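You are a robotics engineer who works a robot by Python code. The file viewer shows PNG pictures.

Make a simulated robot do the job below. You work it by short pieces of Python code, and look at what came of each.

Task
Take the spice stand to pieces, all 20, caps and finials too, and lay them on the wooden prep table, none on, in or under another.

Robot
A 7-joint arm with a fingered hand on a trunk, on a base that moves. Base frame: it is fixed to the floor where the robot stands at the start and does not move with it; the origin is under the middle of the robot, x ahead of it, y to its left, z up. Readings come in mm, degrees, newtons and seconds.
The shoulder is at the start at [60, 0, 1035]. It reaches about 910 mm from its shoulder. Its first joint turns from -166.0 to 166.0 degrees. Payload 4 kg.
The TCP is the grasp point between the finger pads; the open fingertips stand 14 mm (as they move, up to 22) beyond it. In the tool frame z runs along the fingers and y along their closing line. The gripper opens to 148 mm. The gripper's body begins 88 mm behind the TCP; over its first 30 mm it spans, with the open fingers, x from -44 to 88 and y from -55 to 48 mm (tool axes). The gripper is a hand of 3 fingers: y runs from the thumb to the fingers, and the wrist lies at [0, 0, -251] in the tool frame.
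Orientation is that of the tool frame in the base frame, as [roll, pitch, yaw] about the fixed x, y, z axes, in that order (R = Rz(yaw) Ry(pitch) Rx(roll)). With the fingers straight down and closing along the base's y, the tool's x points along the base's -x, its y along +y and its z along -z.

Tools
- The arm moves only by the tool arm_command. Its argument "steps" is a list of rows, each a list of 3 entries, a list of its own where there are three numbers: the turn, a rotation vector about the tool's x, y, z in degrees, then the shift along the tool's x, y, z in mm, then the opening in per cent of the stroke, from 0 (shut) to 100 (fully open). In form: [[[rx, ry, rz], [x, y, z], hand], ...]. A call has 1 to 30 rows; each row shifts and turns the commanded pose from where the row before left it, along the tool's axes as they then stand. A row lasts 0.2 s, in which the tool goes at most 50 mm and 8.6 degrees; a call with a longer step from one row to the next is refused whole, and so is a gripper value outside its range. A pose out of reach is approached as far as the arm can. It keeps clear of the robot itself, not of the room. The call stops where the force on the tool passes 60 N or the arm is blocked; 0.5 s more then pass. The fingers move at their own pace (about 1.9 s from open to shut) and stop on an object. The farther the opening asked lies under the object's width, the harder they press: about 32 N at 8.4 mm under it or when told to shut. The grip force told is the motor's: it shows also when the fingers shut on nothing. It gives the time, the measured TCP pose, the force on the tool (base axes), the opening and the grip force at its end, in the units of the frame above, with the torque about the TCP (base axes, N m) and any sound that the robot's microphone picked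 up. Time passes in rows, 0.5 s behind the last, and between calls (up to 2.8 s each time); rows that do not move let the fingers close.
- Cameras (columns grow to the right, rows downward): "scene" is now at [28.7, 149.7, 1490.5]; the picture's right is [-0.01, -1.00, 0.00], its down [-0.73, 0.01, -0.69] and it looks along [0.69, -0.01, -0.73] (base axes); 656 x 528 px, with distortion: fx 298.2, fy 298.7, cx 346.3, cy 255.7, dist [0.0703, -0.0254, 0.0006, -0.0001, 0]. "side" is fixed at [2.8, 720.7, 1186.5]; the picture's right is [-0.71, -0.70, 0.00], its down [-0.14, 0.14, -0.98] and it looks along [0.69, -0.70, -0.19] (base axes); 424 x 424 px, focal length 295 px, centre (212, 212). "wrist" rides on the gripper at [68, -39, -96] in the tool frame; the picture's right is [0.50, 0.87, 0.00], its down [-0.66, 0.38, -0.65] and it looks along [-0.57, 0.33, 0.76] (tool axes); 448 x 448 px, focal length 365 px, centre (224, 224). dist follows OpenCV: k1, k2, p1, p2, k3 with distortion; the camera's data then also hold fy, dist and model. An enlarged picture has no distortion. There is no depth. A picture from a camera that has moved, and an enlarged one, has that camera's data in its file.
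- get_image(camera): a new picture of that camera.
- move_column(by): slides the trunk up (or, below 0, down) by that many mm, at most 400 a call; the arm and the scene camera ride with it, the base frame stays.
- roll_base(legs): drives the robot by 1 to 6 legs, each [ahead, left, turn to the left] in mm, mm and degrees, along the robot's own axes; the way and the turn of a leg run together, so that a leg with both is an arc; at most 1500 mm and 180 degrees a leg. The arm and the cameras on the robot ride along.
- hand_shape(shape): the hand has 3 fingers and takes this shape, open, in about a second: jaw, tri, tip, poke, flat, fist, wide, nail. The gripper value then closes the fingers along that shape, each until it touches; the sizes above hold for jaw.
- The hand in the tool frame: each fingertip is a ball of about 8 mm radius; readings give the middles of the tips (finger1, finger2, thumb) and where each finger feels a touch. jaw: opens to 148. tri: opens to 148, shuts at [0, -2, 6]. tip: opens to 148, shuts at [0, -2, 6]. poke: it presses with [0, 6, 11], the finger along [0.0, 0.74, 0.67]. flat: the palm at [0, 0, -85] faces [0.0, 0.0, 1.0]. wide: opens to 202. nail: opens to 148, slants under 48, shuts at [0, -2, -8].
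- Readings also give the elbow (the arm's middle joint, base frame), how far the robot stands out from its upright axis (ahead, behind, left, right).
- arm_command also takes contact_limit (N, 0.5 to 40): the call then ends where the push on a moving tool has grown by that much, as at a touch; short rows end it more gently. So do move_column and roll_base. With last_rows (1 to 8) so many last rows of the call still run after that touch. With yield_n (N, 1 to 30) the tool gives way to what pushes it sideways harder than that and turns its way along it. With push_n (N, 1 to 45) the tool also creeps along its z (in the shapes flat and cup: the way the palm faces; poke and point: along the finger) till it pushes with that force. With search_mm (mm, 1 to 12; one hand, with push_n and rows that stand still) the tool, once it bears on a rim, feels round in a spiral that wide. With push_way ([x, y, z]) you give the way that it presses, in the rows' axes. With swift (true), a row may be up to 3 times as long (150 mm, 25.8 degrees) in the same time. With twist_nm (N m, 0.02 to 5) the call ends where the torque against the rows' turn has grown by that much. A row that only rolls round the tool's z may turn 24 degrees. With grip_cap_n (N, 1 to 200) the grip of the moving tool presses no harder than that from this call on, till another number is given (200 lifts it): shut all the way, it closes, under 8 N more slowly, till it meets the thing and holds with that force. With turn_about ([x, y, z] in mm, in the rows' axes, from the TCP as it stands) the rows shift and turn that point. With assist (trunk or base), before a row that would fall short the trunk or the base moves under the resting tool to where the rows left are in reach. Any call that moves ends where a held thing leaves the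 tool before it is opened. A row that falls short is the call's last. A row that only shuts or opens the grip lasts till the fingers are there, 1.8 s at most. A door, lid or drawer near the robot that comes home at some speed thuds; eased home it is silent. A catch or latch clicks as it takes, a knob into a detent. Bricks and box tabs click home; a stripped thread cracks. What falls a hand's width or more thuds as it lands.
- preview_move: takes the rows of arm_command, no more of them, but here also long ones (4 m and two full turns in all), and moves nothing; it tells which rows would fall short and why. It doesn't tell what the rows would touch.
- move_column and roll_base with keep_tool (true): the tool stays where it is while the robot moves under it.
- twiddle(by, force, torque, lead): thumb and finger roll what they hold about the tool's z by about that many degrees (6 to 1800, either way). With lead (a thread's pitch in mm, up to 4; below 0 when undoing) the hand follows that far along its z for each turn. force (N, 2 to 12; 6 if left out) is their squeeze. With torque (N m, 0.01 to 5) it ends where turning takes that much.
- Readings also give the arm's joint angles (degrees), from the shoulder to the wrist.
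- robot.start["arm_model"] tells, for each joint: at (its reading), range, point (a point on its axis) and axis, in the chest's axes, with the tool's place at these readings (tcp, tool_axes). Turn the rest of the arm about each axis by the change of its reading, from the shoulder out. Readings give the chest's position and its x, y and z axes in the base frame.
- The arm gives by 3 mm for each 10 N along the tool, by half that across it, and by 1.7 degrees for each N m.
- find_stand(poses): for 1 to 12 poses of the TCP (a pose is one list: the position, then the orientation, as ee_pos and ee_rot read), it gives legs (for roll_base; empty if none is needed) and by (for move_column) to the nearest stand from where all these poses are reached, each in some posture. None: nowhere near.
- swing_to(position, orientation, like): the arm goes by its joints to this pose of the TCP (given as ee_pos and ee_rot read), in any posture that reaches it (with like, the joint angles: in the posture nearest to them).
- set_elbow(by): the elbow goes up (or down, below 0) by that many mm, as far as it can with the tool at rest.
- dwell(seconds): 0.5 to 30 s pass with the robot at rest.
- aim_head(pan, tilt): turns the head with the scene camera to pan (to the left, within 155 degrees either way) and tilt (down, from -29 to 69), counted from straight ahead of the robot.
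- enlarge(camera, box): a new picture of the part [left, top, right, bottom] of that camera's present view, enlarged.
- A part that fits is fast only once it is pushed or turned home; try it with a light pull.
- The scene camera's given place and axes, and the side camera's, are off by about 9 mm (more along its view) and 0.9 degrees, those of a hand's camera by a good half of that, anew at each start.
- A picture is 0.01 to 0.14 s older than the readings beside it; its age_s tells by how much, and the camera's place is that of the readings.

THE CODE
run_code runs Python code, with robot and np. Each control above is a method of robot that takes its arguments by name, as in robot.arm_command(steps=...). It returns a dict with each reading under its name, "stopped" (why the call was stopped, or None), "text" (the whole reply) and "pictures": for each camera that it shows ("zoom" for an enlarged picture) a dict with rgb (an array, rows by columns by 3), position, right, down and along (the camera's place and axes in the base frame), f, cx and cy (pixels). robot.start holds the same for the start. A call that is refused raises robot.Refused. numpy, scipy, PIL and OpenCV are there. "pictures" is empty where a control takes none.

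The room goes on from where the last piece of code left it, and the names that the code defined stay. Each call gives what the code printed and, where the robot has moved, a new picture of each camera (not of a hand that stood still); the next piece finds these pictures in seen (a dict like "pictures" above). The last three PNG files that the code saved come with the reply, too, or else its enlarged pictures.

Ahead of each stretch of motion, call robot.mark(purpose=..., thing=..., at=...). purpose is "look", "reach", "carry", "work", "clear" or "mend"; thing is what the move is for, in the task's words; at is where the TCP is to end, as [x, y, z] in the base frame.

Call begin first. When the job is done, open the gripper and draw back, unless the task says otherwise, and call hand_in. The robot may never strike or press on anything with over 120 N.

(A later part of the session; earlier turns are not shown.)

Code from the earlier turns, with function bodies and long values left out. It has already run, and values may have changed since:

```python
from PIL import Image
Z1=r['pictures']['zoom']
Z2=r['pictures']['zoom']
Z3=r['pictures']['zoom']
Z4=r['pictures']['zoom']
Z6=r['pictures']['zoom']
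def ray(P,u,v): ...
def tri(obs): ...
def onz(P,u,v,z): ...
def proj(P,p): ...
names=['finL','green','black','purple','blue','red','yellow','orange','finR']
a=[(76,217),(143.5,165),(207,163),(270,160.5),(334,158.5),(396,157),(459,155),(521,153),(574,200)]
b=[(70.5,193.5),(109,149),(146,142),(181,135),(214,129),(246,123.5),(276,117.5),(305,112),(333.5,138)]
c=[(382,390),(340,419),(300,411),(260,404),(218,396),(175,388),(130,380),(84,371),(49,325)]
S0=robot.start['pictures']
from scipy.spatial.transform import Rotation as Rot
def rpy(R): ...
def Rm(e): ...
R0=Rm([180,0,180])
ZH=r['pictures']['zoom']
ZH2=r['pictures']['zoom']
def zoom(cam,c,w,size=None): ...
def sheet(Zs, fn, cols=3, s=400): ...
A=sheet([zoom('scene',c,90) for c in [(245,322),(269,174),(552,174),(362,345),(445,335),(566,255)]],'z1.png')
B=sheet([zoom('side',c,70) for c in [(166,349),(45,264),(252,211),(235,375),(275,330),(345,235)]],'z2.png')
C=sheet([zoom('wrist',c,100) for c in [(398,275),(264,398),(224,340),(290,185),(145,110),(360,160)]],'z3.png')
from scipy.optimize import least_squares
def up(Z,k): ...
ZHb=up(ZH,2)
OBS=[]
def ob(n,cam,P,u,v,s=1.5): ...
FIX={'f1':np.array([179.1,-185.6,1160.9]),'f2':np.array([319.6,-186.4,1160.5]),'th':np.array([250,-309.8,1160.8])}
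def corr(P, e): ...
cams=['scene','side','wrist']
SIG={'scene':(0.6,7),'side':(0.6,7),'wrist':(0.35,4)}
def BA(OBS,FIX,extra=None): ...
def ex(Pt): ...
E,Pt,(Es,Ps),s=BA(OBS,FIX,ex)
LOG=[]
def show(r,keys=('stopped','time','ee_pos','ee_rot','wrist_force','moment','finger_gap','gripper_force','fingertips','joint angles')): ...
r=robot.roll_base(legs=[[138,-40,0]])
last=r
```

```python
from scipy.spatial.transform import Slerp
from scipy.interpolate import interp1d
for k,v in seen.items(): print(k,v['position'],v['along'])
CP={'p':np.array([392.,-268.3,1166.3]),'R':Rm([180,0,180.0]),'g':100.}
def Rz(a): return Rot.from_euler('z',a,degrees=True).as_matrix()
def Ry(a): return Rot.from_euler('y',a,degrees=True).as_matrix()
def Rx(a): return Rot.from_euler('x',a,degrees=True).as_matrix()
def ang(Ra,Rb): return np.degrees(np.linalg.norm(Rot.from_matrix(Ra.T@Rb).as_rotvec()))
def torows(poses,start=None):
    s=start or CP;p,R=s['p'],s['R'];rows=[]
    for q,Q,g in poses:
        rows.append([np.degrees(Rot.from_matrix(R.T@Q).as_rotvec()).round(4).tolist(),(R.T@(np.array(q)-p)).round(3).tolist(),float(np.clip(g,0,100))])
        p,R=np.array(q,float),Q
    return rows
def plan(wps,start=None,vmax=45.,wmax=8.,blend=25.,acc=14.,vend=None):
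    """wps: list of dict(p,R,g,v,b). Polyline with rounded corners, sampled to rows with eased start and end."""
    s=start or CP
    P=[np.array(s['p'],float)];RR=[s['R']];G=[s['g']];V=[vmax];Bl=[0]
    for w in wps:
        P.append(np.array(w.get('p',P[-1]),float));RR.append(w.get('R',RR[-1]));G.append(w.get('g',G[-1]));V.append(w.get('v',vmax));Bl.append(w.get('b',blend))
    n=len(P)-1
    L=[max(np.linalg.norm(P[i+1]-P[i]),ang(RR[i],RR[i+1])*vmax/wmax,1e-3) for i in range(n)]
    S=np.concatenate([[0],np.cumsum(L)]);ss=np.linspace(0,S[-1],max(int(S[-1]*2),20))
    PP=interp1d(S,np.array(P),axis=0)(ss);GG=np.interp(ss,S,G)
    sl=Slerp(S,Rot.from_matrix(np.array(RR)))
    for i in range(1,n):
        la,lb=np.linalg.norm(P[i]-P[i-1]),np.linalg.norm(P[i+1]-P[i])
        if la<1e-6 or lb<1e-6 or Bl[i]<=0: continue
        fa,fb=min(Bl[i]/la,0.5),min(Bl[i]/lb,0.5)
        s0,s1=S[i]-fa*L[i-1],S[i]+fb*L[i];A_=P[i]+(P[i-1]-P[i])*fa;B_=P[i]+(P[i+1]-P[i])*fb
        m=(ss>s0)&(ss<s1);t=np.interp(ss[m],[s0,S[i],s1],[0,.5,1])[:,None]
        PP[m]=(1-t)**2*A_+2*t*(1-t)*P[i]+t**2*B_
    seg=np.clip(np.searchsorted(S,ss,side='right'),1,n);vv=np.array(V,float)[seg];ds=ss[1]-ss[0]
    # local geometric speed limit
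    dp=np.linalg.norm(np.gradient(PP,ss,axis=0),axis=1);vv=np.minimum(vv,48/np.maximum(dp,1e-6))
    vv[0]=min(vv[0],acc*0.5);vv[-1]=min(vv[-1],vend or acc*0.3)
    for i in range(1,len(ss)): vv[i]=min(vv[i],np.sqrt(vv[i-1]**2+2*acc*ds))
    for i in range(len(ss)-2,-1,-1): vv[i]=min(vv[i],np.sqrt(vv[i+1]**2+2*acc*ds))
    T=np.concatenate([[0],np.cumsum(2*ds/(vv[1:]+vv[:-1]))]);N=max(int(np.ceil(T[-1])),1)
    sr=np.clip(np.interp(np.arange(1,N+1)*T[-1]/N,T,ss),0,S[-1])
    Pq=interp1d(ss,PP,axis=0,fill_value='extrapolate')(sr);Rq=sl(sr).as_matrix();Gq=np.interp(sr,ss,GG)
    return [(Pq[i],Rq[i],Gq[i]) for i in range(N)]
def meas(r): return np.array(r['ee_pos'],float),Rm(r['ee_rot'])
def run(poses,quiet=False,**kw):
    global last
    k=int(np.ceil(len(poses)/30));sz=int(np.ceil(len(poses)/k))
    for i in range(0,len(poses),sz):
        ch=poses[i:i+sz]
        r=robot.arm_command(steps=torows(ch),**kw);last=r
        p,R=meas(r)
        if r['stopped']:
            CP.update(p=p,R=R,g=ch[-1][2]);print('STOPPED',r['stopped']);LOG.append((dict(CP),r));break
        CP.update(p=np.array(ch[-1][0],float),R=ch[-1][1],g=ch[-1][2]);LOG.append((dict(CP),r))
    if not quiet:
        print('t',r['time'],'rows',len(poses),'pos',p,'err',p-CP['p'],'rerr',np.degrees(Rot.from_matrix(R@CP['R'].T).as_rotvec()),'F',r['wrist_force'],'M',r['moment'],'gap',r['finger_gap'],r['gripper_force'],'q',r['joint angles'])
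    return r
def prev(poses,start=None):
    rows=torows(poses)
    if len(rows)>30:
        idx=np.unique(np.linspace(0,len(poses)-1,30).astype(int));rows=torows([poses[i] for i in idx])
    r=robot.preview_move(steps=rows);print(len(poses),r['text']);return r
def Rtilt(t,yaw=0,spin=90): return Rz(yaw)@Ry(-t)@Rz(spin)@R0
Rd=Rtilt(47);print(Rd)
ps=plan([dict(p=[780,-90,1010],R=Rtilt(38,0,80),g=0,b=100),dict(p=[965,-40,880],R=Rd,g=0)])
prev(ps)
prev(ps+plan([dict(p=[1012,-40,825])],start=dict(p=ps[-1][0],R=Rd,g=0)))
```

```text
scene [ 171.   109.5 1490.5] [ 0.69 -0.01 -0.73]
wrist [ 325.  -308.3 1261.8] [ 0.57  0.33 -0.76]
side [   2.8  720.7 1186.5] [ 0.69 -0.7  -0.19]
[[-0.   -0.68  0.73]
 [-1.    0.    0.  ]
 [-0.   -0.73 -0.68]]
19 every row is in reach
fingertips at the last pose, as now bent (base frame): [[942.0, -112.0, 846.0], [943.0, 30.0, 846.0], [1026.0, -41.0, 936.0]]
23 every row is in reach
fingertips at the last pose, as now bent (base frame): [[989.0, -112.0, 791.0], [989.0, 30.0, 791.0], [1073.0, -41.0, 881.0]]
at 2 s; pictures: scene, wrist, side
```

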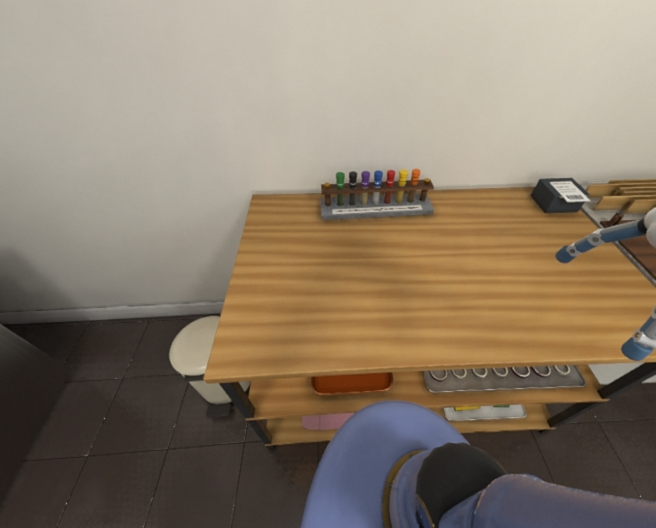

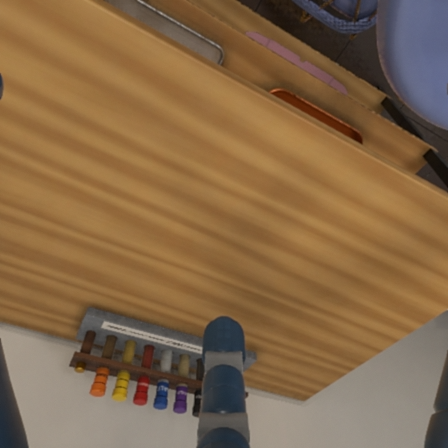

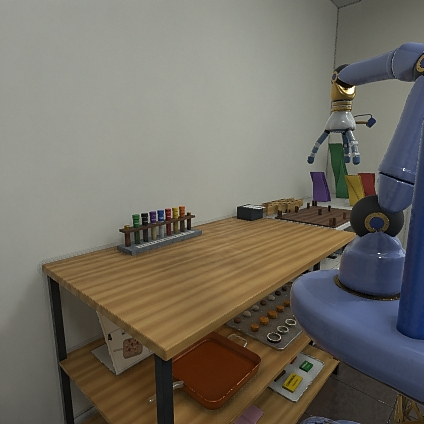

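```python
CP['p']=np.array([392.6,-267.8,1166.4])
robot.mark(purpose="reach",thing="spice stand base",at=[1008,-40,828])
ps=plan([dict(p=[760,-90,1010],R=Rtilt(36,0,78),g=0,b=100),dict(p=[950,-40,882],R=Rd,g=0)])
r=run(ps);print(r['text']);print(r['pictures'].keys())
```

```text
t 6.4 rows 19 pos [951.7 -39.8 882.8] err [1.7 0.2 0.8] rerr [ 0.2  0.3 -0.6] F [0.2, -0.1, 0.5] M [0.0, 0.0, 0.0] gap 0.0 32.4 q [4.3, 51.4, 7.6, 75.2, -34.4, 8.2, -149.5]
time: 6.4
ee_pos: [951.7, -39.8, 882.8]
ee_rot: [-133.3, 0.2, -90.6]
wrist_force: [0.2, -0.1, 0.5]
moment: [0.0, 0.0, 0.0]
finger_gap: 0.0
gripper_force: 32.4
shape: jaw
fingertips: [[4.7, 2.8, 6.4], [-5.7, 2.6, 5.9], [-0.2, -6.1, 4.7]]
joint angles: [4.3, 51.4, 7.6, 75.2, -34.4, 8.2, -149.5]
elbow: [484.8, -57.1, 1216.4]
joints allow a turn about the tool's z of: [360.0, -50.0]
trunk travel left (down, up): [-470.0, 120.0]
robot x, y, heading: [138.0, -37.0, 0.1]
stands out: [827.0, 313.0, 329.0, 302.0]
chest position: [142.7, -40.6, 1034.2]
chest axes: [[1.0, -0.0018, -0.0001], [0.0018, 1.0, 0.0], [0.0001, 0.0, 1.0]]
head pan, tilt: [-0.8, 46.7]
dict_keys([])
at 6 s; pictures: scene, wrist, side
```

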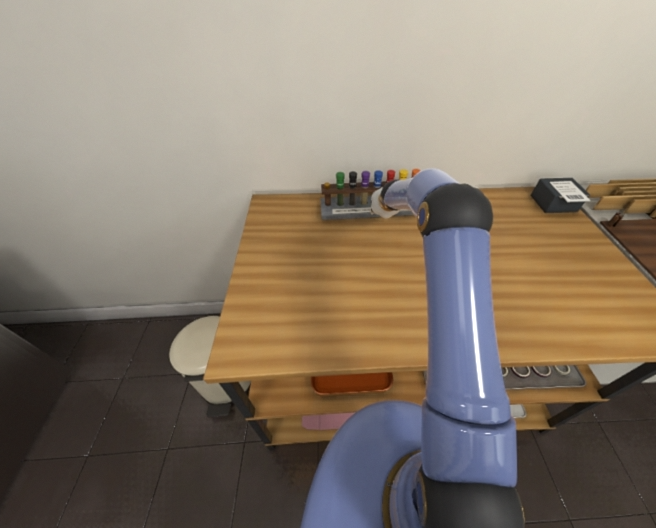

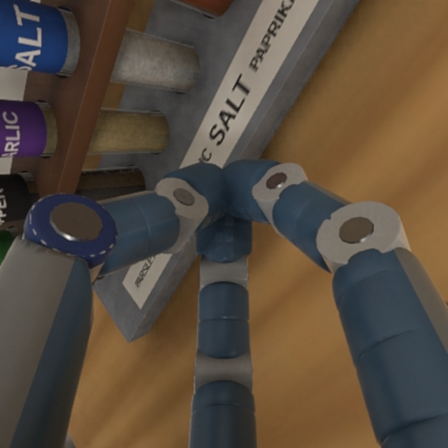

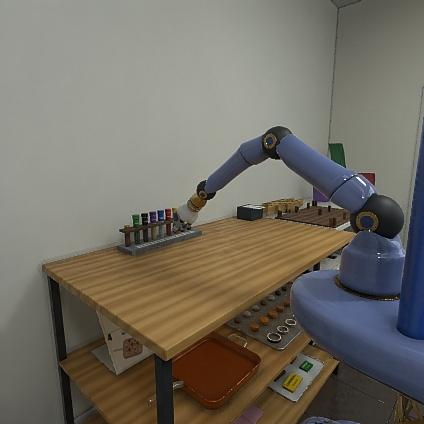

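```python
W1=dict(seen['wrist']);print({a:b for a,b in W1.items() if a!='rgb'})
Image.fromarray(W1['rgb']).resize((896,896),Image.LANCZOS).save('z1.png')
ZS=zoom('side',(178,222),70);Image.fromarray(ZS['rgb']).resize((848,848),Image.LANCZOS).save('z2.png')
Wc=corr(W1,E['wrist'])
for n in ('bFL','bBL'): print(n,proj(Wc,Pt[n])*2)
for n in ('blue','purple'):
    for z in (821.6,890.4): print(n,z,proj(Wc,[Pt[n][0],Pt[n][1],z])*2)
p,R=meas(last)
for t in last['fingertips']: print(proj(corr(up(ZS,2),E['side']),p+R@np.array(t)),proj(Wc,p+R@np.array(t))*2)
```

```text
{'position': array([ 908.7, -106.8,  977.5]), 'right': array([-0.6 , -0.49, -0.63]), 'down': array([-0.73,  0.66,  0.17]), 'along': array([ 0.33,  0.57, -0.75]), 'f': 365.4, 'cx': 224.0, 'cy': 224.0, 'age_s': 0.039}
bFL [263.07 691.38]
bBL [144.35 510.5 ]
blue 821.6 [369.34 134.58]
blue 890.4 [132.97  84.56]
purple 821.6 [314.66 264.35]
purple 890.4 [ 93.73 259.1 ]
[399.28 500.9 ] [470.29 389.54]
[375.9  505.01] [439.74 430.77]
[378.83 479.59] [411.49 394.13]
at 6 s; pictures: z1.png, z2.png
```

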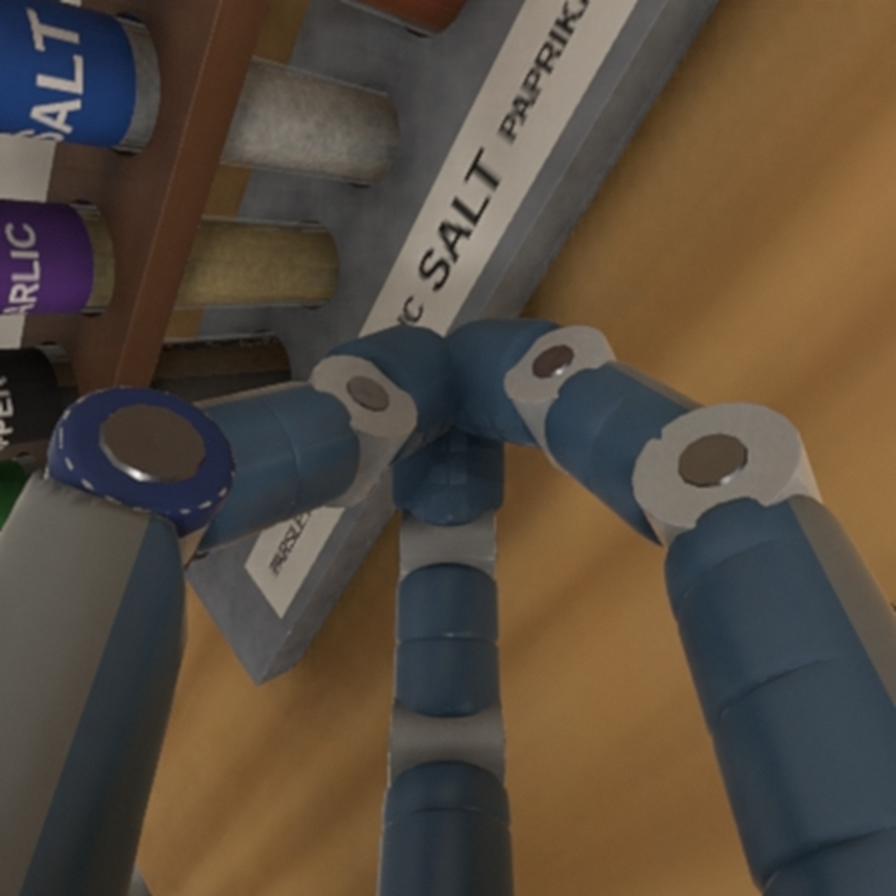

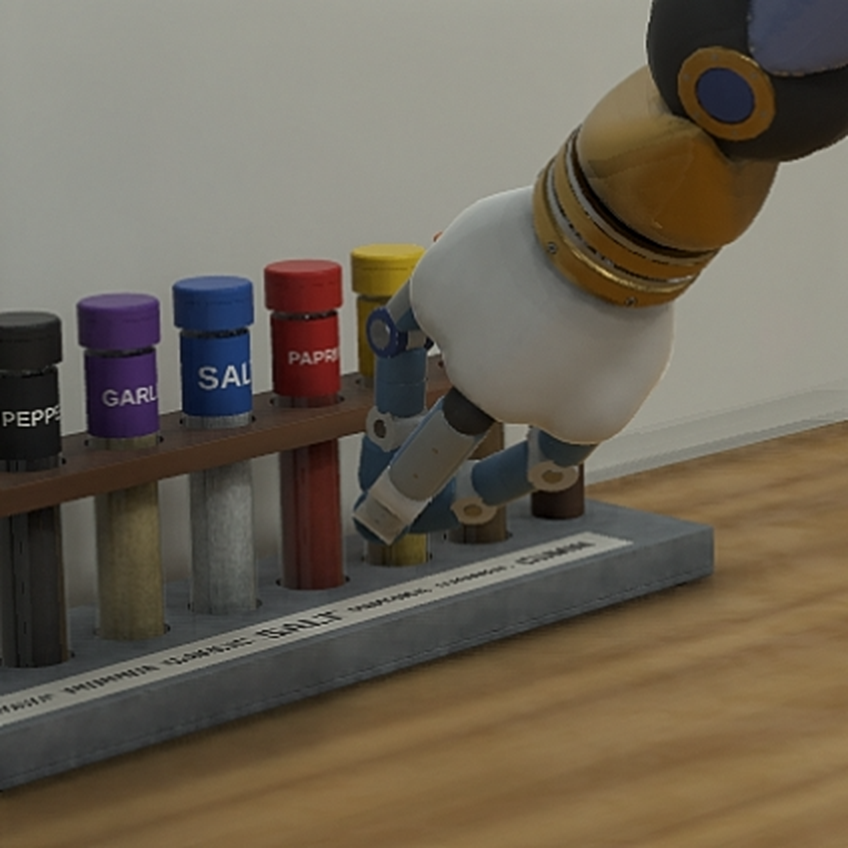

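```python
W1b=up(W1,2);Z6b=up(Z6,2)
ob('bFL','wrist',W1b,258,685,3)
ob('lFL','wrist',W1b,282,619,3);ob('lBL','wrist',W1b,244,567,3)
ob('lFL','scene',Z4,201,439);ob('lBL','scene',Z4,196,405)
ob('lFL','side',Z6b,415,662,3);ob('lBL','side',Z6b,361,642,3)
E,Pt,(Es,Ps),s=BA(OBS,FIX,ex);print(E,s.cost)
for n in ('bFL','bFR','blue','rFL','rFR','lFL','tFL'): print(n,Pt[n],Ps[n])
xf=(Pt['bFL'][0]+Pt['bFR'][0])/2;yc=Pt['blue'][1]-2;zb=Pt['bFL'][2]
tx=xf+16
print(xf,yc,zb)
r=run(plan([dict(p=[tx,yc,zb+26],g=0)],vmax=30))
r=run(plan([dict(p=[tx,yc,zb+8],g=0)],vmax=3),contact_limit=3);print(r['text'])
```

```text
{'scene': array([-0.26,  0.8 ,  0.17, 11.25,  6.  ,  4.18]), 'side': array([-0.25,  0.21,  0.29,  3.12, -5.27,  5.43]), 'wrist': array([-0.03, -0.26, -0.21,  3.36,  0.6 , -0.28])} 15.878194319195536
bFL [979.69 156.54 821.95] [1.9  3.45 2.68]
bFR [1001.61 -238.92  821.86] [3.82 2.8  2.79]
blue [1054.22  -38.32  941.95] [3.34 2.94 2.47]
rFL [1016.34  154.32  891.66] [3.59 3.41 2.96]
rFR [1038.42 -231.32  891.25] [4.76 3.09 3.2 ]
lFL [987.85 118.13 821.92] [2.02 3.14 2.7 ]
tFL [439.9  402.13 800.93] [2.16 3.37 2.67]
990.651825715847 -40.31629425553741 821.9548668437552
t 7.6 rows 4 pos [1007.7  -42.7  847.2] err [ 1.05 -2.38 -0.75] rerr [ 0.1  0.2 -0.1] F [-0.3, 0.0, -0.6] M [-0.06, -0.01, -0.01] gap 0.0 32.2 q [7.1, 66.2, 16.0, 53.4, -35.7, 16.5, -156.5]
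STOPPED stopped in row 7: the force on the tool changed by as much as was asked; the commanded pose now lies on the row's line, as far along as the tool got
t 9.5 rows 7 pos [1006.2  -42.4  837. ] err [0. 0. 0.] rerr [0. 0. 0.] F [0.3, -0.9, 1.2] M [0.03, 0.0, 0.01] gap 0.0 32.4 q [6.8, 67.1, 15.2, 53.5, -36.0, 15.2, -155.7]
time: 9.5
ee_pos: [1006.2, -42.4, 837.0]
ee_rot: [-133.0, 0.1, -90.1]
wrist_force: [0.3, -0.9, 1.2]
moment: [0.03, 0.0, 0.01]
finger_gap: 0.0
gripper_force: 32.4
shape: jaw
fingertips: [[5.1, 2.3, 5.7], [-4.8, 1.9, 5.9], [-0.2, -6.1, 4.7]]
joint angles: [6.8, 67.1, 15.2, 53.5, -36.0, 15.2, -155.7]
elbow: [523.8, -69.3, 1129.5]
joints allow a turn about the tool's z of: [360.0, -30.0]
trunk travel left (down, up): [-470.0, 120.0]
robot x, y, heading: [138.1, -37.0, 0.1]
stands out: [882.0, 313.0, 329.0, 302.0]
chest position: [142.6, -40.6, 1034.2]
chest axes: [[1.0, -0.0018, 0.0], [0.0018, 1.0, 0.0], [0.0, 0.0, 1.0]]
head pan, tilt: [-0.8, 46.7]
stopped in row 7: the force on the tool changed by as much as was asked; the commanded pose now lies on the row's line, as far along as the tool got
at 9 s; pictures: scene, wrist, side
```

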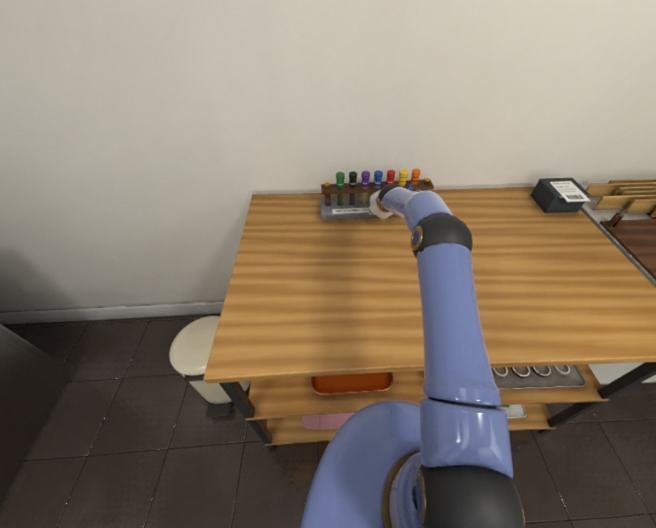

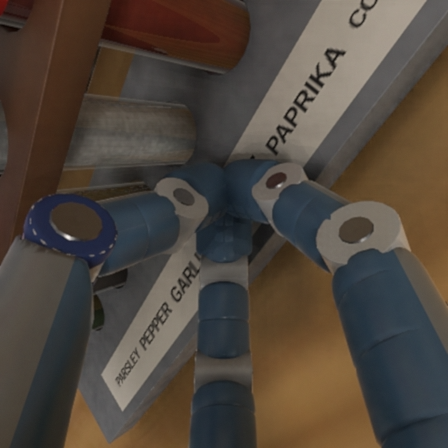

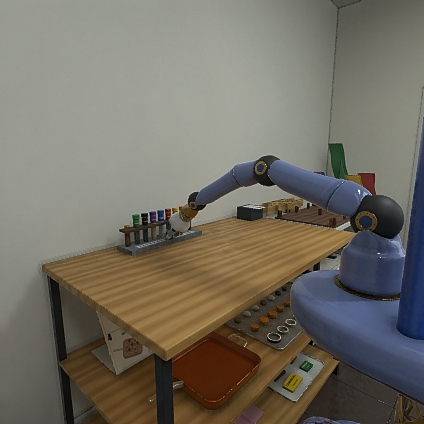

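```python
W2=dict(seen['wrist'])
CP.update(p=np.array([1006.5,-41.3,837.]),R=Rd)
robot.mark(purpose="work",thing="spice stand base (slide it within reach)",at=[680,-41,835])
dn=(Rd.T@np.array([0,0,-1.])).tolist()
ps=[(CP['p'],Rd,0)]*4+plan([dict(p=CP['p']+[-18,0,0])],vmax=5)
r=run(ps,push_n=22,push_way=dn);print(r['text'])
```

```text
t 11.6 rows 8 pos [991.7 -41.7 831. ] err [ 3.2 -0.4 -6. ] rerr [ 0.1 -1.4 -0. ] F [9.2, 0.9, 20.8] M [-0.02, -0.23, 0.03] gap 0.0 32.6 q [5.0, 63.9, 9.7, 61.1, -36.5, 8.4, -150.7]
time: 11.6
ee_pos: [991.7, -41.7, 831.0]
ee_rot: [-131.6, 0.1, -90.0]
wrist_force: [9.2, 0.9, 20.8]
moment: [-0.02, -0.23, 0.03]
finger_gap: 0.0
gripper_force: 32.6
shape: jaw
fingertips: [[4.5, -1.4, 4.2], [-5.2, -1.8, 4.8], [-0.1, -9.9, 6.1]]
joint angles: [5.0, 63.9, 9.7, 61.1, -36.5, 8.4, -150.7]
elbow: [520.9, -62.8, 1149.3]
joints allow a turn about the tool's z of: [360.0, -40.0]
trunk travel left (down, up): [-470.0, 120.0]
robot x, y, heading: [138.1, -37.0, 0.1]
stands out: [872.0, 313.0, 329.0, 302.0]
chest position: [140.8, -40.6, 1035.3]
chest axes: [[1.0, -0.0017, 0.0011], [0.0017, 1.0, -0.0001], [-0.0011, 0.0001, 1.0]]
head pan, tilt: [-0.8, 46.7]
at 12 s; pictures: scene, wrist, side
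```

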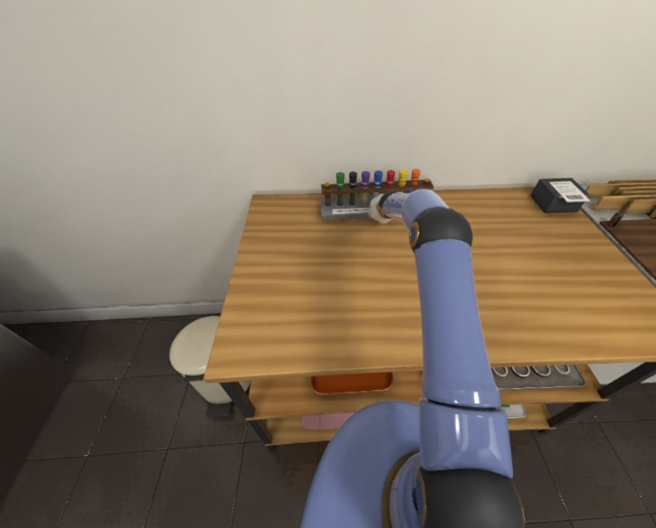

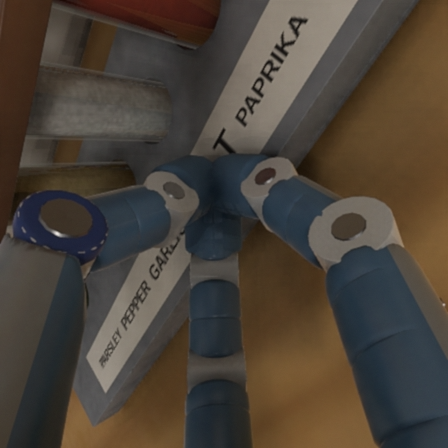

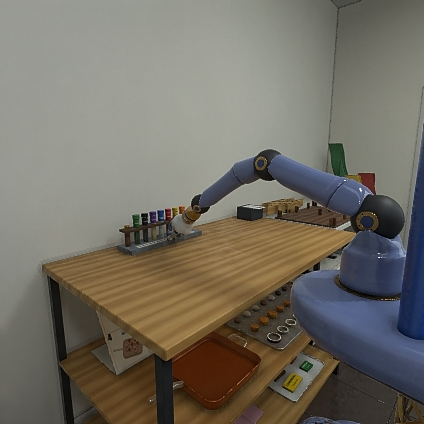

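```python
W3=dict(seen['wrist'])
Zn=robot.enlarge(camera="side",box=[110,185,210,275])['pictures']['zoom']
Image.fromarray(np.hstack([Z2['rgb'],Zn['rgb']])).resize((1696,848),Image.LANCZOS).save('z1.png')
Image.fromarray(np.hstack([W2['rgb'],W3['rgb']])).resize((1792,896),Image.LANCZOS).save('z2.png')
for W in (W2,W3):
    Wc=corr(up(W,2),E['wrist']);print(W['position'],[proj(Wc,Pt[n]) for n in ('bFL','lFL','lBL')])
```

```text
[ 964.3 -112.1  930.2] [array([213.29, 889.79]), array([240.44, 825.24]), array([199.13, 754.98])]
[ 946.6 -110.3  925.1] [array([181.68, 851.11]), array([206.45, 783.4 ]), array([168.33, 714.23])]
at 12 s; pictures: z1.png, z2.png
```

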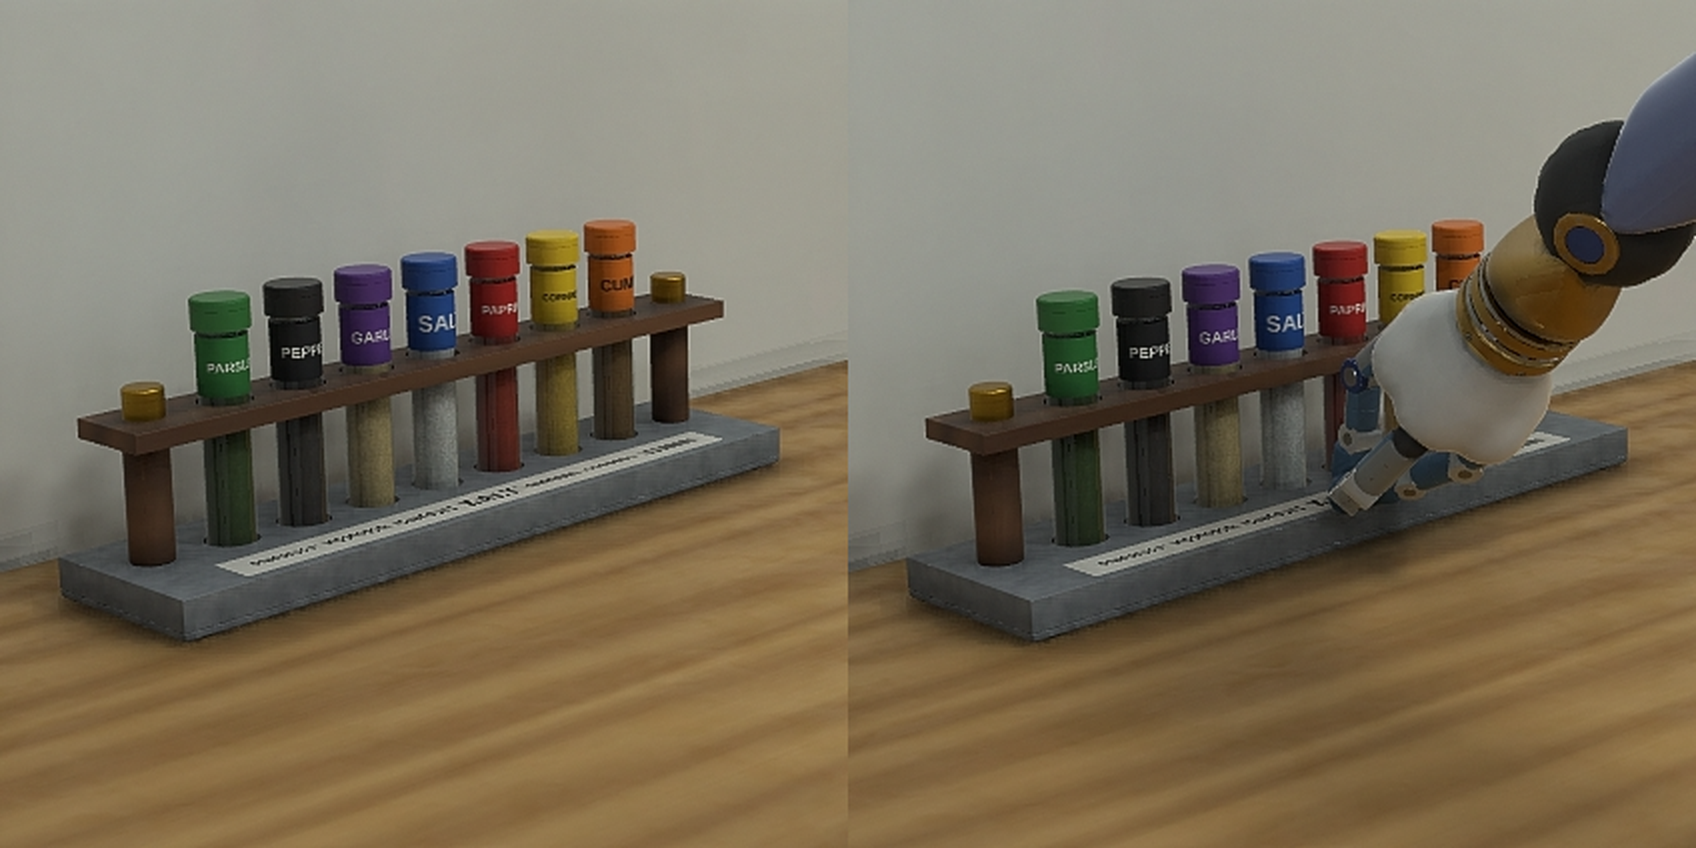

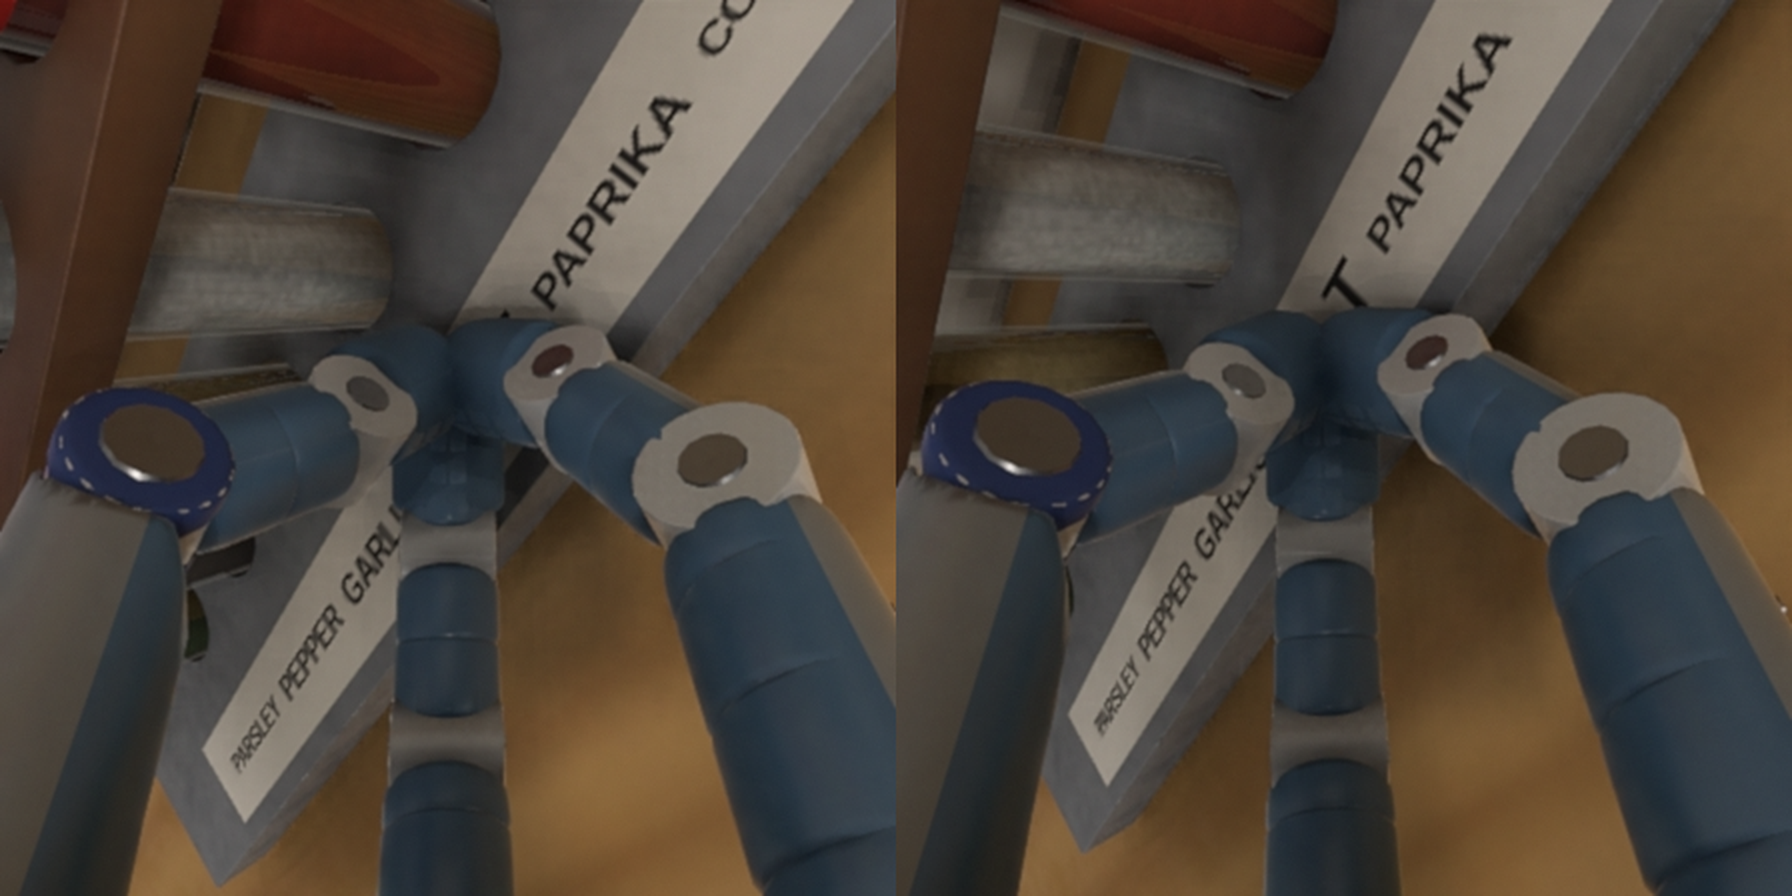

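```python
r=robot.dwell(seconds=0.5);print(r['text']);last=r
Zn=zoom('side',(178,230),40);Image.fromarray(Zn['rgb']).resize((848,848),Image.LANCZOS).save('z1.png')
Zw=zoom('wrist',(240,210),200);Image.fromarray(Zw['rgb']).resize((848,848),Image.LANCZOS).save('z2.png')
```

```text
time: 12.1
ee_pos: [991.6, -41.7, 831.0]
ee_rot: [-131.7, 0.3, -90.0]
wrist_force: [8.0, 0.7, 20.6]
mean force: [9.38, -0.23, 20.73]
moment: [-0.01, -0.21, 0.01]
finger_gap: 0.0
gripper_force: 32.3
shape: jaw
fingertips: [[4.5, -1.4, 4.2], [-5.2, -1.8, 4.8], [-0.1, -9.9, 6.1]]
joint angles: [5.0, 63.9, 9.7, 61.1, -36.5, 8.5, -150.7]
elbow: [520.9, -62.8, 1149.3]
trunk travel left (down, up): [-470.0, 120.0]
robot x, y, heading: [138.0, -37.0, 0.1]
stands out: [872.0, 313.0, 329.0, 302.0]
chest position: [140.7, -40.6, 1035.2]
chest axes: [[1.0, -0.0017, 0.0011], [0.0017, 1.0, -0.0001], [-0.0011, 0.0001, 1.0]]
head pan, tilt: [-0.8, 46.7]
at 12 s; pictures: scene, wrist, side, z1.png, z2.png
```

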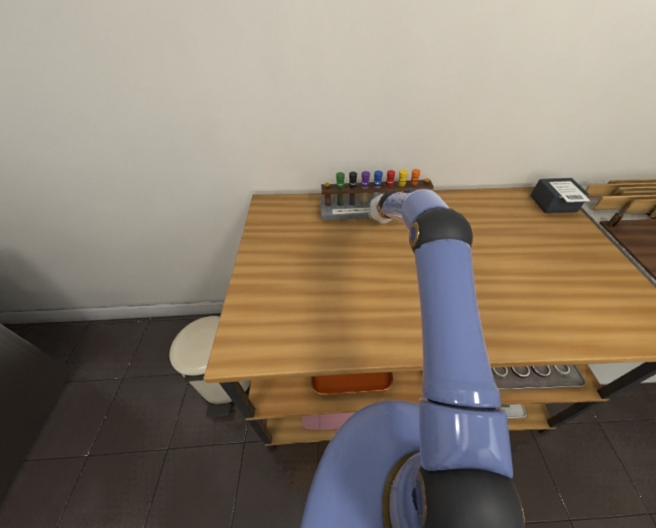

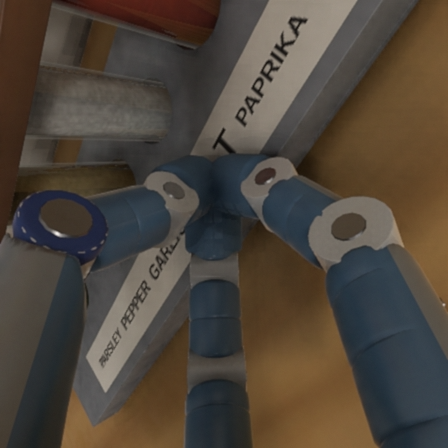

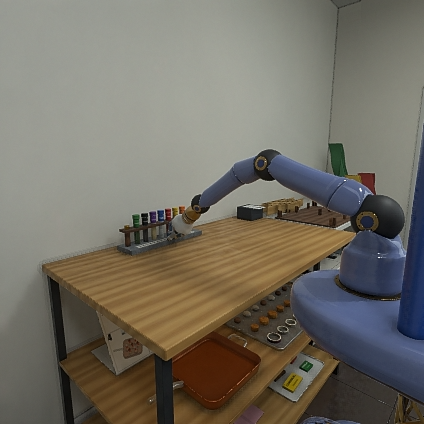

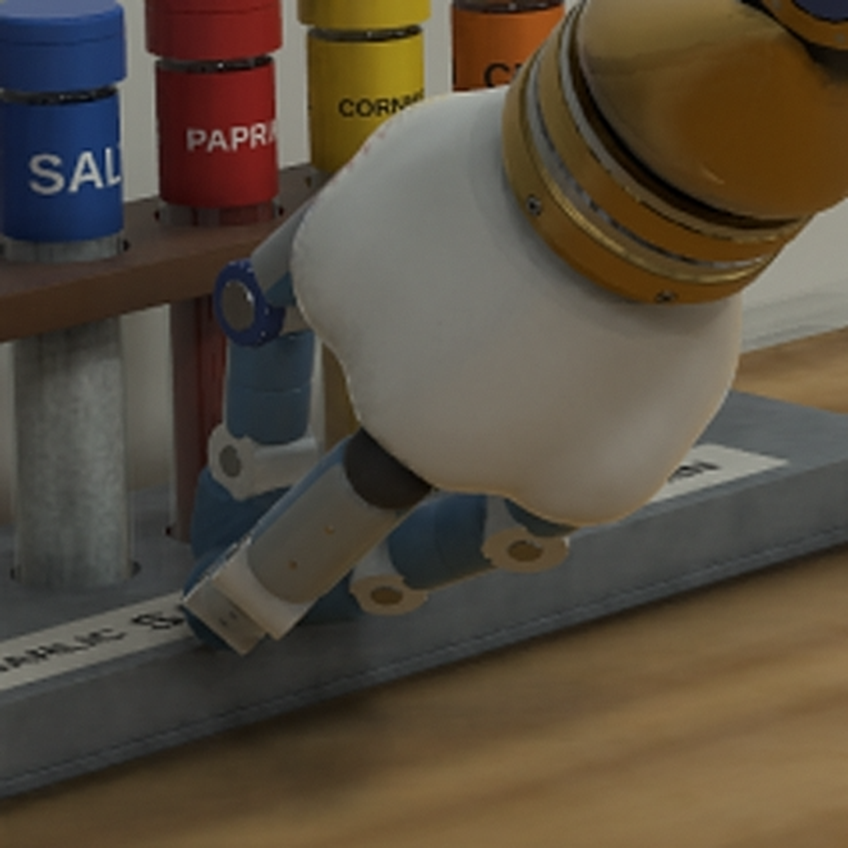

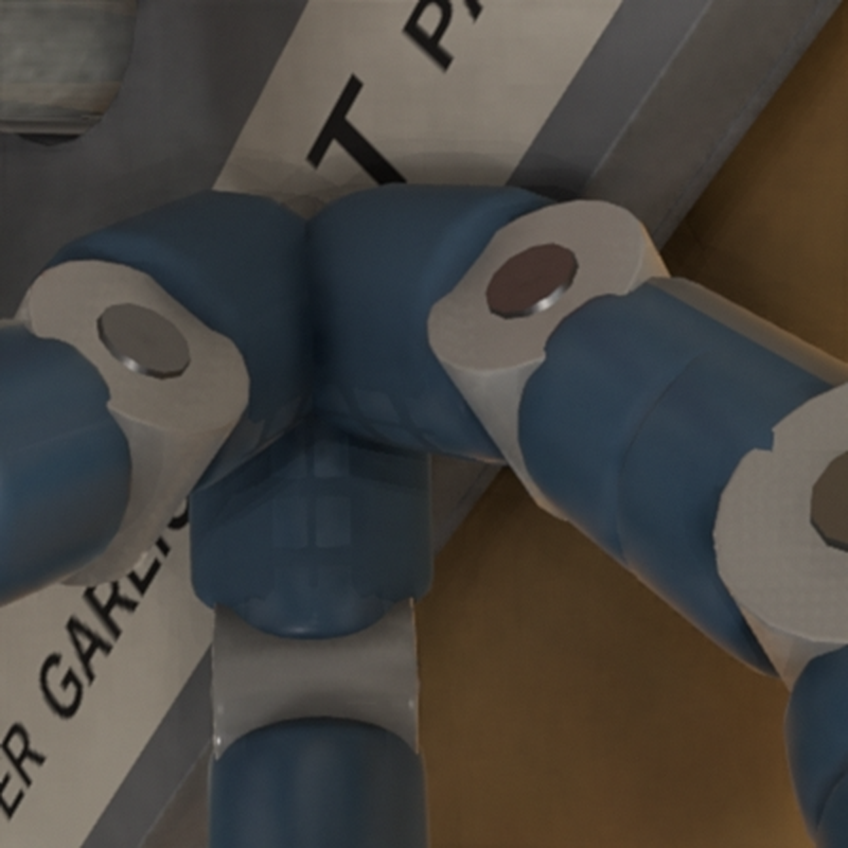

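```python
def inplane(P,u,v,p,R,az,off=0):
    o,d=ray(P,u,v);o=R.T@(o-p);d=R.T@d
    e=np.array([np.cos(np.radians(az)),np.sin(np.radians(az)),0]);n=np.array([-e[1],e[0],0])
    off=off*np.sign(o@n)
    q=o+d*(off-o@n)/(d@n);return np.array([q@e,q[2]])
Pz=corr(ZHb,E['side']);p0=np.array([250.,-227.5,1166.6])
print('open f2',[inplane(Pz,u,v,p0,R0,150,o) for u,v,o in [(398,412,0),(296,538,9),(251,634,8),(222,698,0)]])
Wc=corr(W1b,E['wrist']);p1=np.array([950.5,-40,882.3]);R1=Rm([-133.3,0.2,-90.6])
# tool pose from the camera's own pose
def toolcam(W,p,R): return R.T@(W['position']-p),R.T@np.array([W['right'],W['down'],W['along']]).T
print(toolcam(W1,p1,Rd),toolcam(S0['wrist'],p0,R0))
print('shut f1',[inplane(Wc,u,v,p1,Rd,30,o) for u,v,o in [(713,460,9),(553,361,8)]])
print('shut th',[inplane(Wc,u,v,p1,Rd,270,o) for u,v,o in [(152,443,9),(368,393,8)]])
print('shut f2',[inplane(Wc,448,v,p1,Rd,60+90+1e-3,0) for v in (735,540)])
```

```text
open f2 [array([ 37.4 , -87.22]), array([ 66.65, -46.82]), array([ 77.61, -15.52]), array([83.39,  6.  ])]
(array([ 66.8 , -41.12, -95.5 ]), array([[ 0.49, -0.66, -0.57],
       [ 0.87,  0.37,  0.32],
       [-0.01, -0.65,  0.76]])) (array([ 66.9, -40.9, -95.4]), array([[ 0.5 , -0.66, -0.57],
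       [ 0.87,  0.38,  0.33],
       [-0.  , -0.65,  0.76]]))
shut f1 [array([ 38.07, -38.74]), array([22.84, -7.45])]
shut th [array([ 40.76, -36.94]), array([ 17.33, -11.19])]
shut f2 [array([ 39.79, -33.82]), array([37.49,  8.4 ])]
at 12 s; pictures: none, as the robot has not moved
```

```python
def finger(r):
    a=np.radians(np.interp(r,[6,82],[-42,13]));tip=np.array([r,6.]);dip=tip-21.5*np.array([np.sin(a),np.cos(a)])
    Bp=np.array([37,-87.]);d=dip-Bp;D=np.linalg.norm(d);l1,l2=49.7,33.7;D=min(D,l1+l2-1e-3)
    c=np.arccos((l1*l1+D*D-l2*l2)/(2*l1*D));b=np.arctan2(d[0],d[1])+c
    return np.array([Bp,Bp+l1*np.array([np.sin(b),np.cos(b)]),dip,tip])
AZ=[30,150,270]
def fpts(r,az):
    J=finger(r);pts=np.vstack([np.linspace(J[0],J[1],10),np.linspace(J[1],J[2],8),np.linspace(J[2],J[3],8)])
    rad=np.r_[np.full(10,10.),np.full(8,9.),np.linspace(9,8,8)]
    return np.c_[pts[:,0]*np.cos(np.radians(az)),pts[:,0]*np.sin(np.radians(az)),pts[:,1]],rad
def dcyl(q,c,r,z0,z1):
    a=np.hypot(q[:,0]-c[0],q[:,1]-c[1])-r;b=np.maximum(z0-q[:,2],q[:,2]-z1)
    return np.where((a>0)&(b>0),np.hypot(a,b),np.maximum(a,b))
def dbox(q,lo,hi):
    d=np.maximum(np.array(lo)-q,q-np.array(hi));return np.linalg.norm(np.maximum(d,0),axis=1)+np.minimum(d.max(1),0)
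def dists(q):
    return {'fin':dcyl(q,(0,0),10,891.5,906),'post':dcyl(q,(0,0),11,822,882.5),'rail':dbox(q,(-24,-366,882.5),(24,21,891.5)),
     'base':dbox(q,(-63,-370,801),(37,25,822.5)),'tube':np.minimum(dcyl(q,(0,-45),12.8,822,925),dcyl(q,(0,-45),14.3,924,942))}
def clear(p,R,r,az):
    q,rad=fpts(r,az);q=q@R.T+p;return {k:float((v-rad).min()) for k,v in dists(q).items()},q[-1]
def close(p,R,r0):
    out=[]
    for az in AZ:
        for r in np.arange(r0,5.9,-0.5):
            d,t=clear(p,R,r,az);k=min(d,key=d.get)
            if d[k]<0: break
        out.append((r,k,t.round(1).tolist(),round(d['tube'],1)))
    return out
print(finger(6),finger(20),finger(82))
for t in (50,55):
  for spin in (90,):
    R=Rtilt(t,0,spin)
    for x,z in [(-6,886),(-3,882),(-8,880),(-4,876),(-10,874),(0,878)]:
        p=np.array([x,0,z]);
        best=[]
        for r0 in (30,36,42,48):
            m=min(min(clear(p-R[:,2]*s,R,r0,az)[0].values()) for az in AZ for s in range(0,70,4));best.append(round(m,1))
        print(t,spin,x,z,best,close(p,R,42))
```

```text
[[ 37.   -87.  ]
 [ 39.99 -37.39]
 [ 20.39  -9.98]
 [  6.     6.  ]] [[ 37.   -87.  ]
 [ 51.32 -39.41]
 [ 31.35 -12.26]
 [ 20.     6.  ]] [[ 37.   -87.  ]
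 [ 66.29 -46.85]
 [ 77.16 -14.95]
 [ 82.     6.  ]]
50 90 -6 886 [-6.4, -3.9, -3.6, -3.6] [(np.float64(42.0), 'tube', [-14.9, -36.4, 866.1], -3.6), (np.float64(26.0), 'rail', [-9.8, 22.5, 872.2], 47.4), (np.float64(31.5), 'fin', [18.8, -0.0, 906.3], 21.9)]
50 90 -3 882 [-5.6, -3.8, -6.1, -6.6] [(np.float64(42.0), 'tube', [-11.9, -36.4, 862.1], -6.1), (np.float64(22.0), 'rail', [-5.5, 19.1, 869.7], 43.5), (np.float64(30.5), 'fin', [21.2, -0.0, 901.5], 22.0)]
50 90 -8 880 [-8.2, -3.4, -1.8, -1.7] [(np.float64(42.0), 'tube', [-16.9, -36.4, 860.1], -1.8), (np.float64(19.5), 'rail', [-9.7, 16.9, 868.7], 41.8), (np.float64(37.0), 'fin', [20.4, -0.0, 904.5], 21.8)]
50 90 -4 876 [-8.6, -3.7, -5.3, -5.6] [(np.float64(42.0), 'tube', [-12.9, -36.4, 856.1], -5.3), (np.float64(20.5), 'post', [-6.0, 17.8, 864.3], 42.2), (np.float64(35.5), 'rail', [23.4, -0.0, 899.3], 21.7)]
50 90 -10 874 [-13.2, -8.6, -3.3, 0.3] [(np.float64(42.0), 'tube', [-18.9, -36.4, 854.1], -0.0), (np.float64(17.5), 'post', [-11.0, 15.2, 863.4], 40.4), (np.float64(42.0), 'fin', [21.6, -0.0, 902.3], 21.7)]
50 90 0 878 [-5.9, -5.3, -8.4, -9.4] [(np.float64(42.0), 'tube', [-8.9, -36.4, 858.1], -8.4), (np.float64(21.5), 'post', [-2.3, 18.6, 865.9], 42.9), (np.float64(32.5), 'rail', [25.5, -0.0, 899.0], 22.1)]
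55 90 -6 886 [-5.8, -3.0, -5.1, -5.6] [(np.float64(42.0), 'tube', [-13.1, -36.4, 865.4], -5.1), (np.float64(25.0), 'rail', [-8.3, 21.7, 872.3], 46.4), (np.float64(32.0), 'fin', [17.3, -0.0, 908.8], 21.7)]
55 90 -3 882 [-4.9, -4.6, -7.5, -8.5] [(np.float64(42.0), 'tube', [-10.1, -36.4, 861.4], -7.5), (np.float64(21.0), 'post', [-4.1, 18.2, 870.0], 42.5), (np.float64(32.0), 'fin', [20.3, -0.0, 904.8], 21.7)]
55 90 -8 880 [-8.3, -3.3, -3.4, -3.6] [(np.float64(42.0), 'tube', [-15.1, -36.4, 859.4], -3.4), (np.float64(19.5), 'post', [-8.7, 16.9, 868.6], 41.7), (np.float64(38.0), 'fin', [18.7, -0.0, 907.7], 21.7)]
55 90 -4 876 [-9.7, -4.6, -6.7, -7.5] [(np.float64(42.0), 'tube', [-11.1, -36.4, 855.4], -6.7), (np.float64(21.0), 'post', [-5.1, 18.2, 864.0], 42.6), (np.float64(37.0), 'fin', [22.1, -0.0, 902.9], 21.7)]
55 90 -10 874 [-12.4, -9.0, -3.7, -1.6] [(np.float64(42.0), 'tube', [-17.1, -36.4, 853.4], -1.6), (np.float64(18.0), 'post', [-10.2, 15.6, 863.2], 40.6), (np.float64(42.0), 'fin', [19.0, -0.0, 905.0], 21.7)]
55 90 0 878 [-5.7, -6.0, -9.6, -11.3] [(np.float64(42.0), 'tube', [-7.1, -36.4, 857.4], -9.6), (np.float64(21.5), 'post', [-1.3, 18.6, 865.8], 42.8), (np.float64(32.0), 'fin', [23.3, -0.0, 900.8], 21.8)]
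at 12 s; pictures: none, as the robot has not moved
```

```python
from scipy.optimize import differential_evolution
FP={}
def fp(r,az):
    k=(round(r*2)/2,az)
    if k not in FP: FP[k]=fpts(k[0],az)
    return FP[k]
RS=np.arange(60,5.9,-0.5)
ALL={az:(np.array([fp(r,az)[0] for r in RS]),fp(20,az)[1]) for az in AZ}
def evalg(v,t=50,verbose=False):
    x,y,z,spin,yaw,r0,el,azm=v;R=Rtilt(t,yaw,spin);p=np.array([x,y,z])
    d=np.array([np.cos(np.radians(el))*np.cos(np.radians(azm)),np.cos(np.radians(el))*np.sin(np.radians(azm)),-np.sin(np.radians(el))])
    m=1e9;res=[]
    for az in AZ:
        q,rad=fp(r0,az);q=q@R.T+p;Q=(q[None]-np.arange(0,72,4)[:,None,None]*d).reshape(-1,3)
        m=min(m,min((w.reshape(-1,len(rad))-rad).min() for w in dists(Q).values()))
        Aq,rad=ALL[az];sel=RS<=r0;Q=Aq[sel]@R.T+p;D={k:(w.reshape(-1,len(rad))-rad).min(1) for k,w in dists(Q.reshape(-1,3)).items()}
        tot=np.min(list(D.values()),0);i=np.argmax(tot<0) if (tot<0).any() else len(tot)-1
        res.append((RS[sel][i],{k:round(float(D[k][i]),1) for k in D},Q[i,-1]))
    th=res[2];inn=res[0];out=res[1]
    cost=-min(m,4)+0.3*max(th[2][2]-902.5,0)*2+0.3*max(abs(th[2][1])-2,0)+0.5*max(th[1]['fin'],0)+0.3*max(inn[1]['post'],0)+0.3*max(out[1]['post'],0)+0.2*max(3-inn[1]['tube'],0)+0.2*max(4-th[1]['tube'],0)+0.02*abs(yaw)
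    if verbose: print(np.round(v,1),'clear',round(m,1));[print('  ',a_) for a_ in res]
    return cost
for t in (50,):
  for seed in (0,1):
    o=differential_evolution(evalg,[(-20,5),(-10,15),(865,890),(60,120),(-12,12),(30,55),(0,50),(-40,20)],args=(t,),seed=seed,maxiter=40,popsize=12,polish=False)
    print(o.fun);evalg(o.x,t,True)
```

```text
-3.9999143901825818
[ -6.6   7.5 874.7  80.3  -0.   50.9  43.8  -1.8] clear 5.7
   (np.float64(27.0), {'fin': 26.3, 'post': -0.4, 'rail': 9.9, 'base': 27.2, 'tube': 13.5}, array([-13.05, -13.27, 857.66]))
   (np.float64(11.5), {'fin': 17.1, 'post': -0.2, 'rail': 2.5, 'base': 37.3, 'tube': 42.6}, array([ -4.52,  18.28, 867.82]))
   (np.float64(39.5), {'fin': -0.4, 'post': 13.8, 'rail': 1.2, 'base': 70.2, 'tube': 18.9}, array([ 23.06,   0.83, 900.7 ]))
-3.999767797372581
[ -6.   10.2 873.3  75.2  -0.   50.   42.1   4.9] clear 5.9
   (np.float64(30.0), {'fin': 30.4, 'post': -0.4, 'rail': 14.7, 'base': 22.7, 'tube': 16.3}, array([-14.96, -11.07, 853.23]))
   (np.float64(8.5), {'fin': 17.0, 'post': -0.4, 'rail': 2.9, 'base': 37.2, 'tube': 42.7}, array([ -2.8 ,  18.43, 867.71]))
   (np.float64(41.0), {'fin': -0.2, 'post': 13.7, 'rail': 0.3, 'base': 69.3, 'tube': 15.7}, array([ 24.11,  -0.25, 899.79]))
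at 12 s; pictures: none, as the robot has not moved
```

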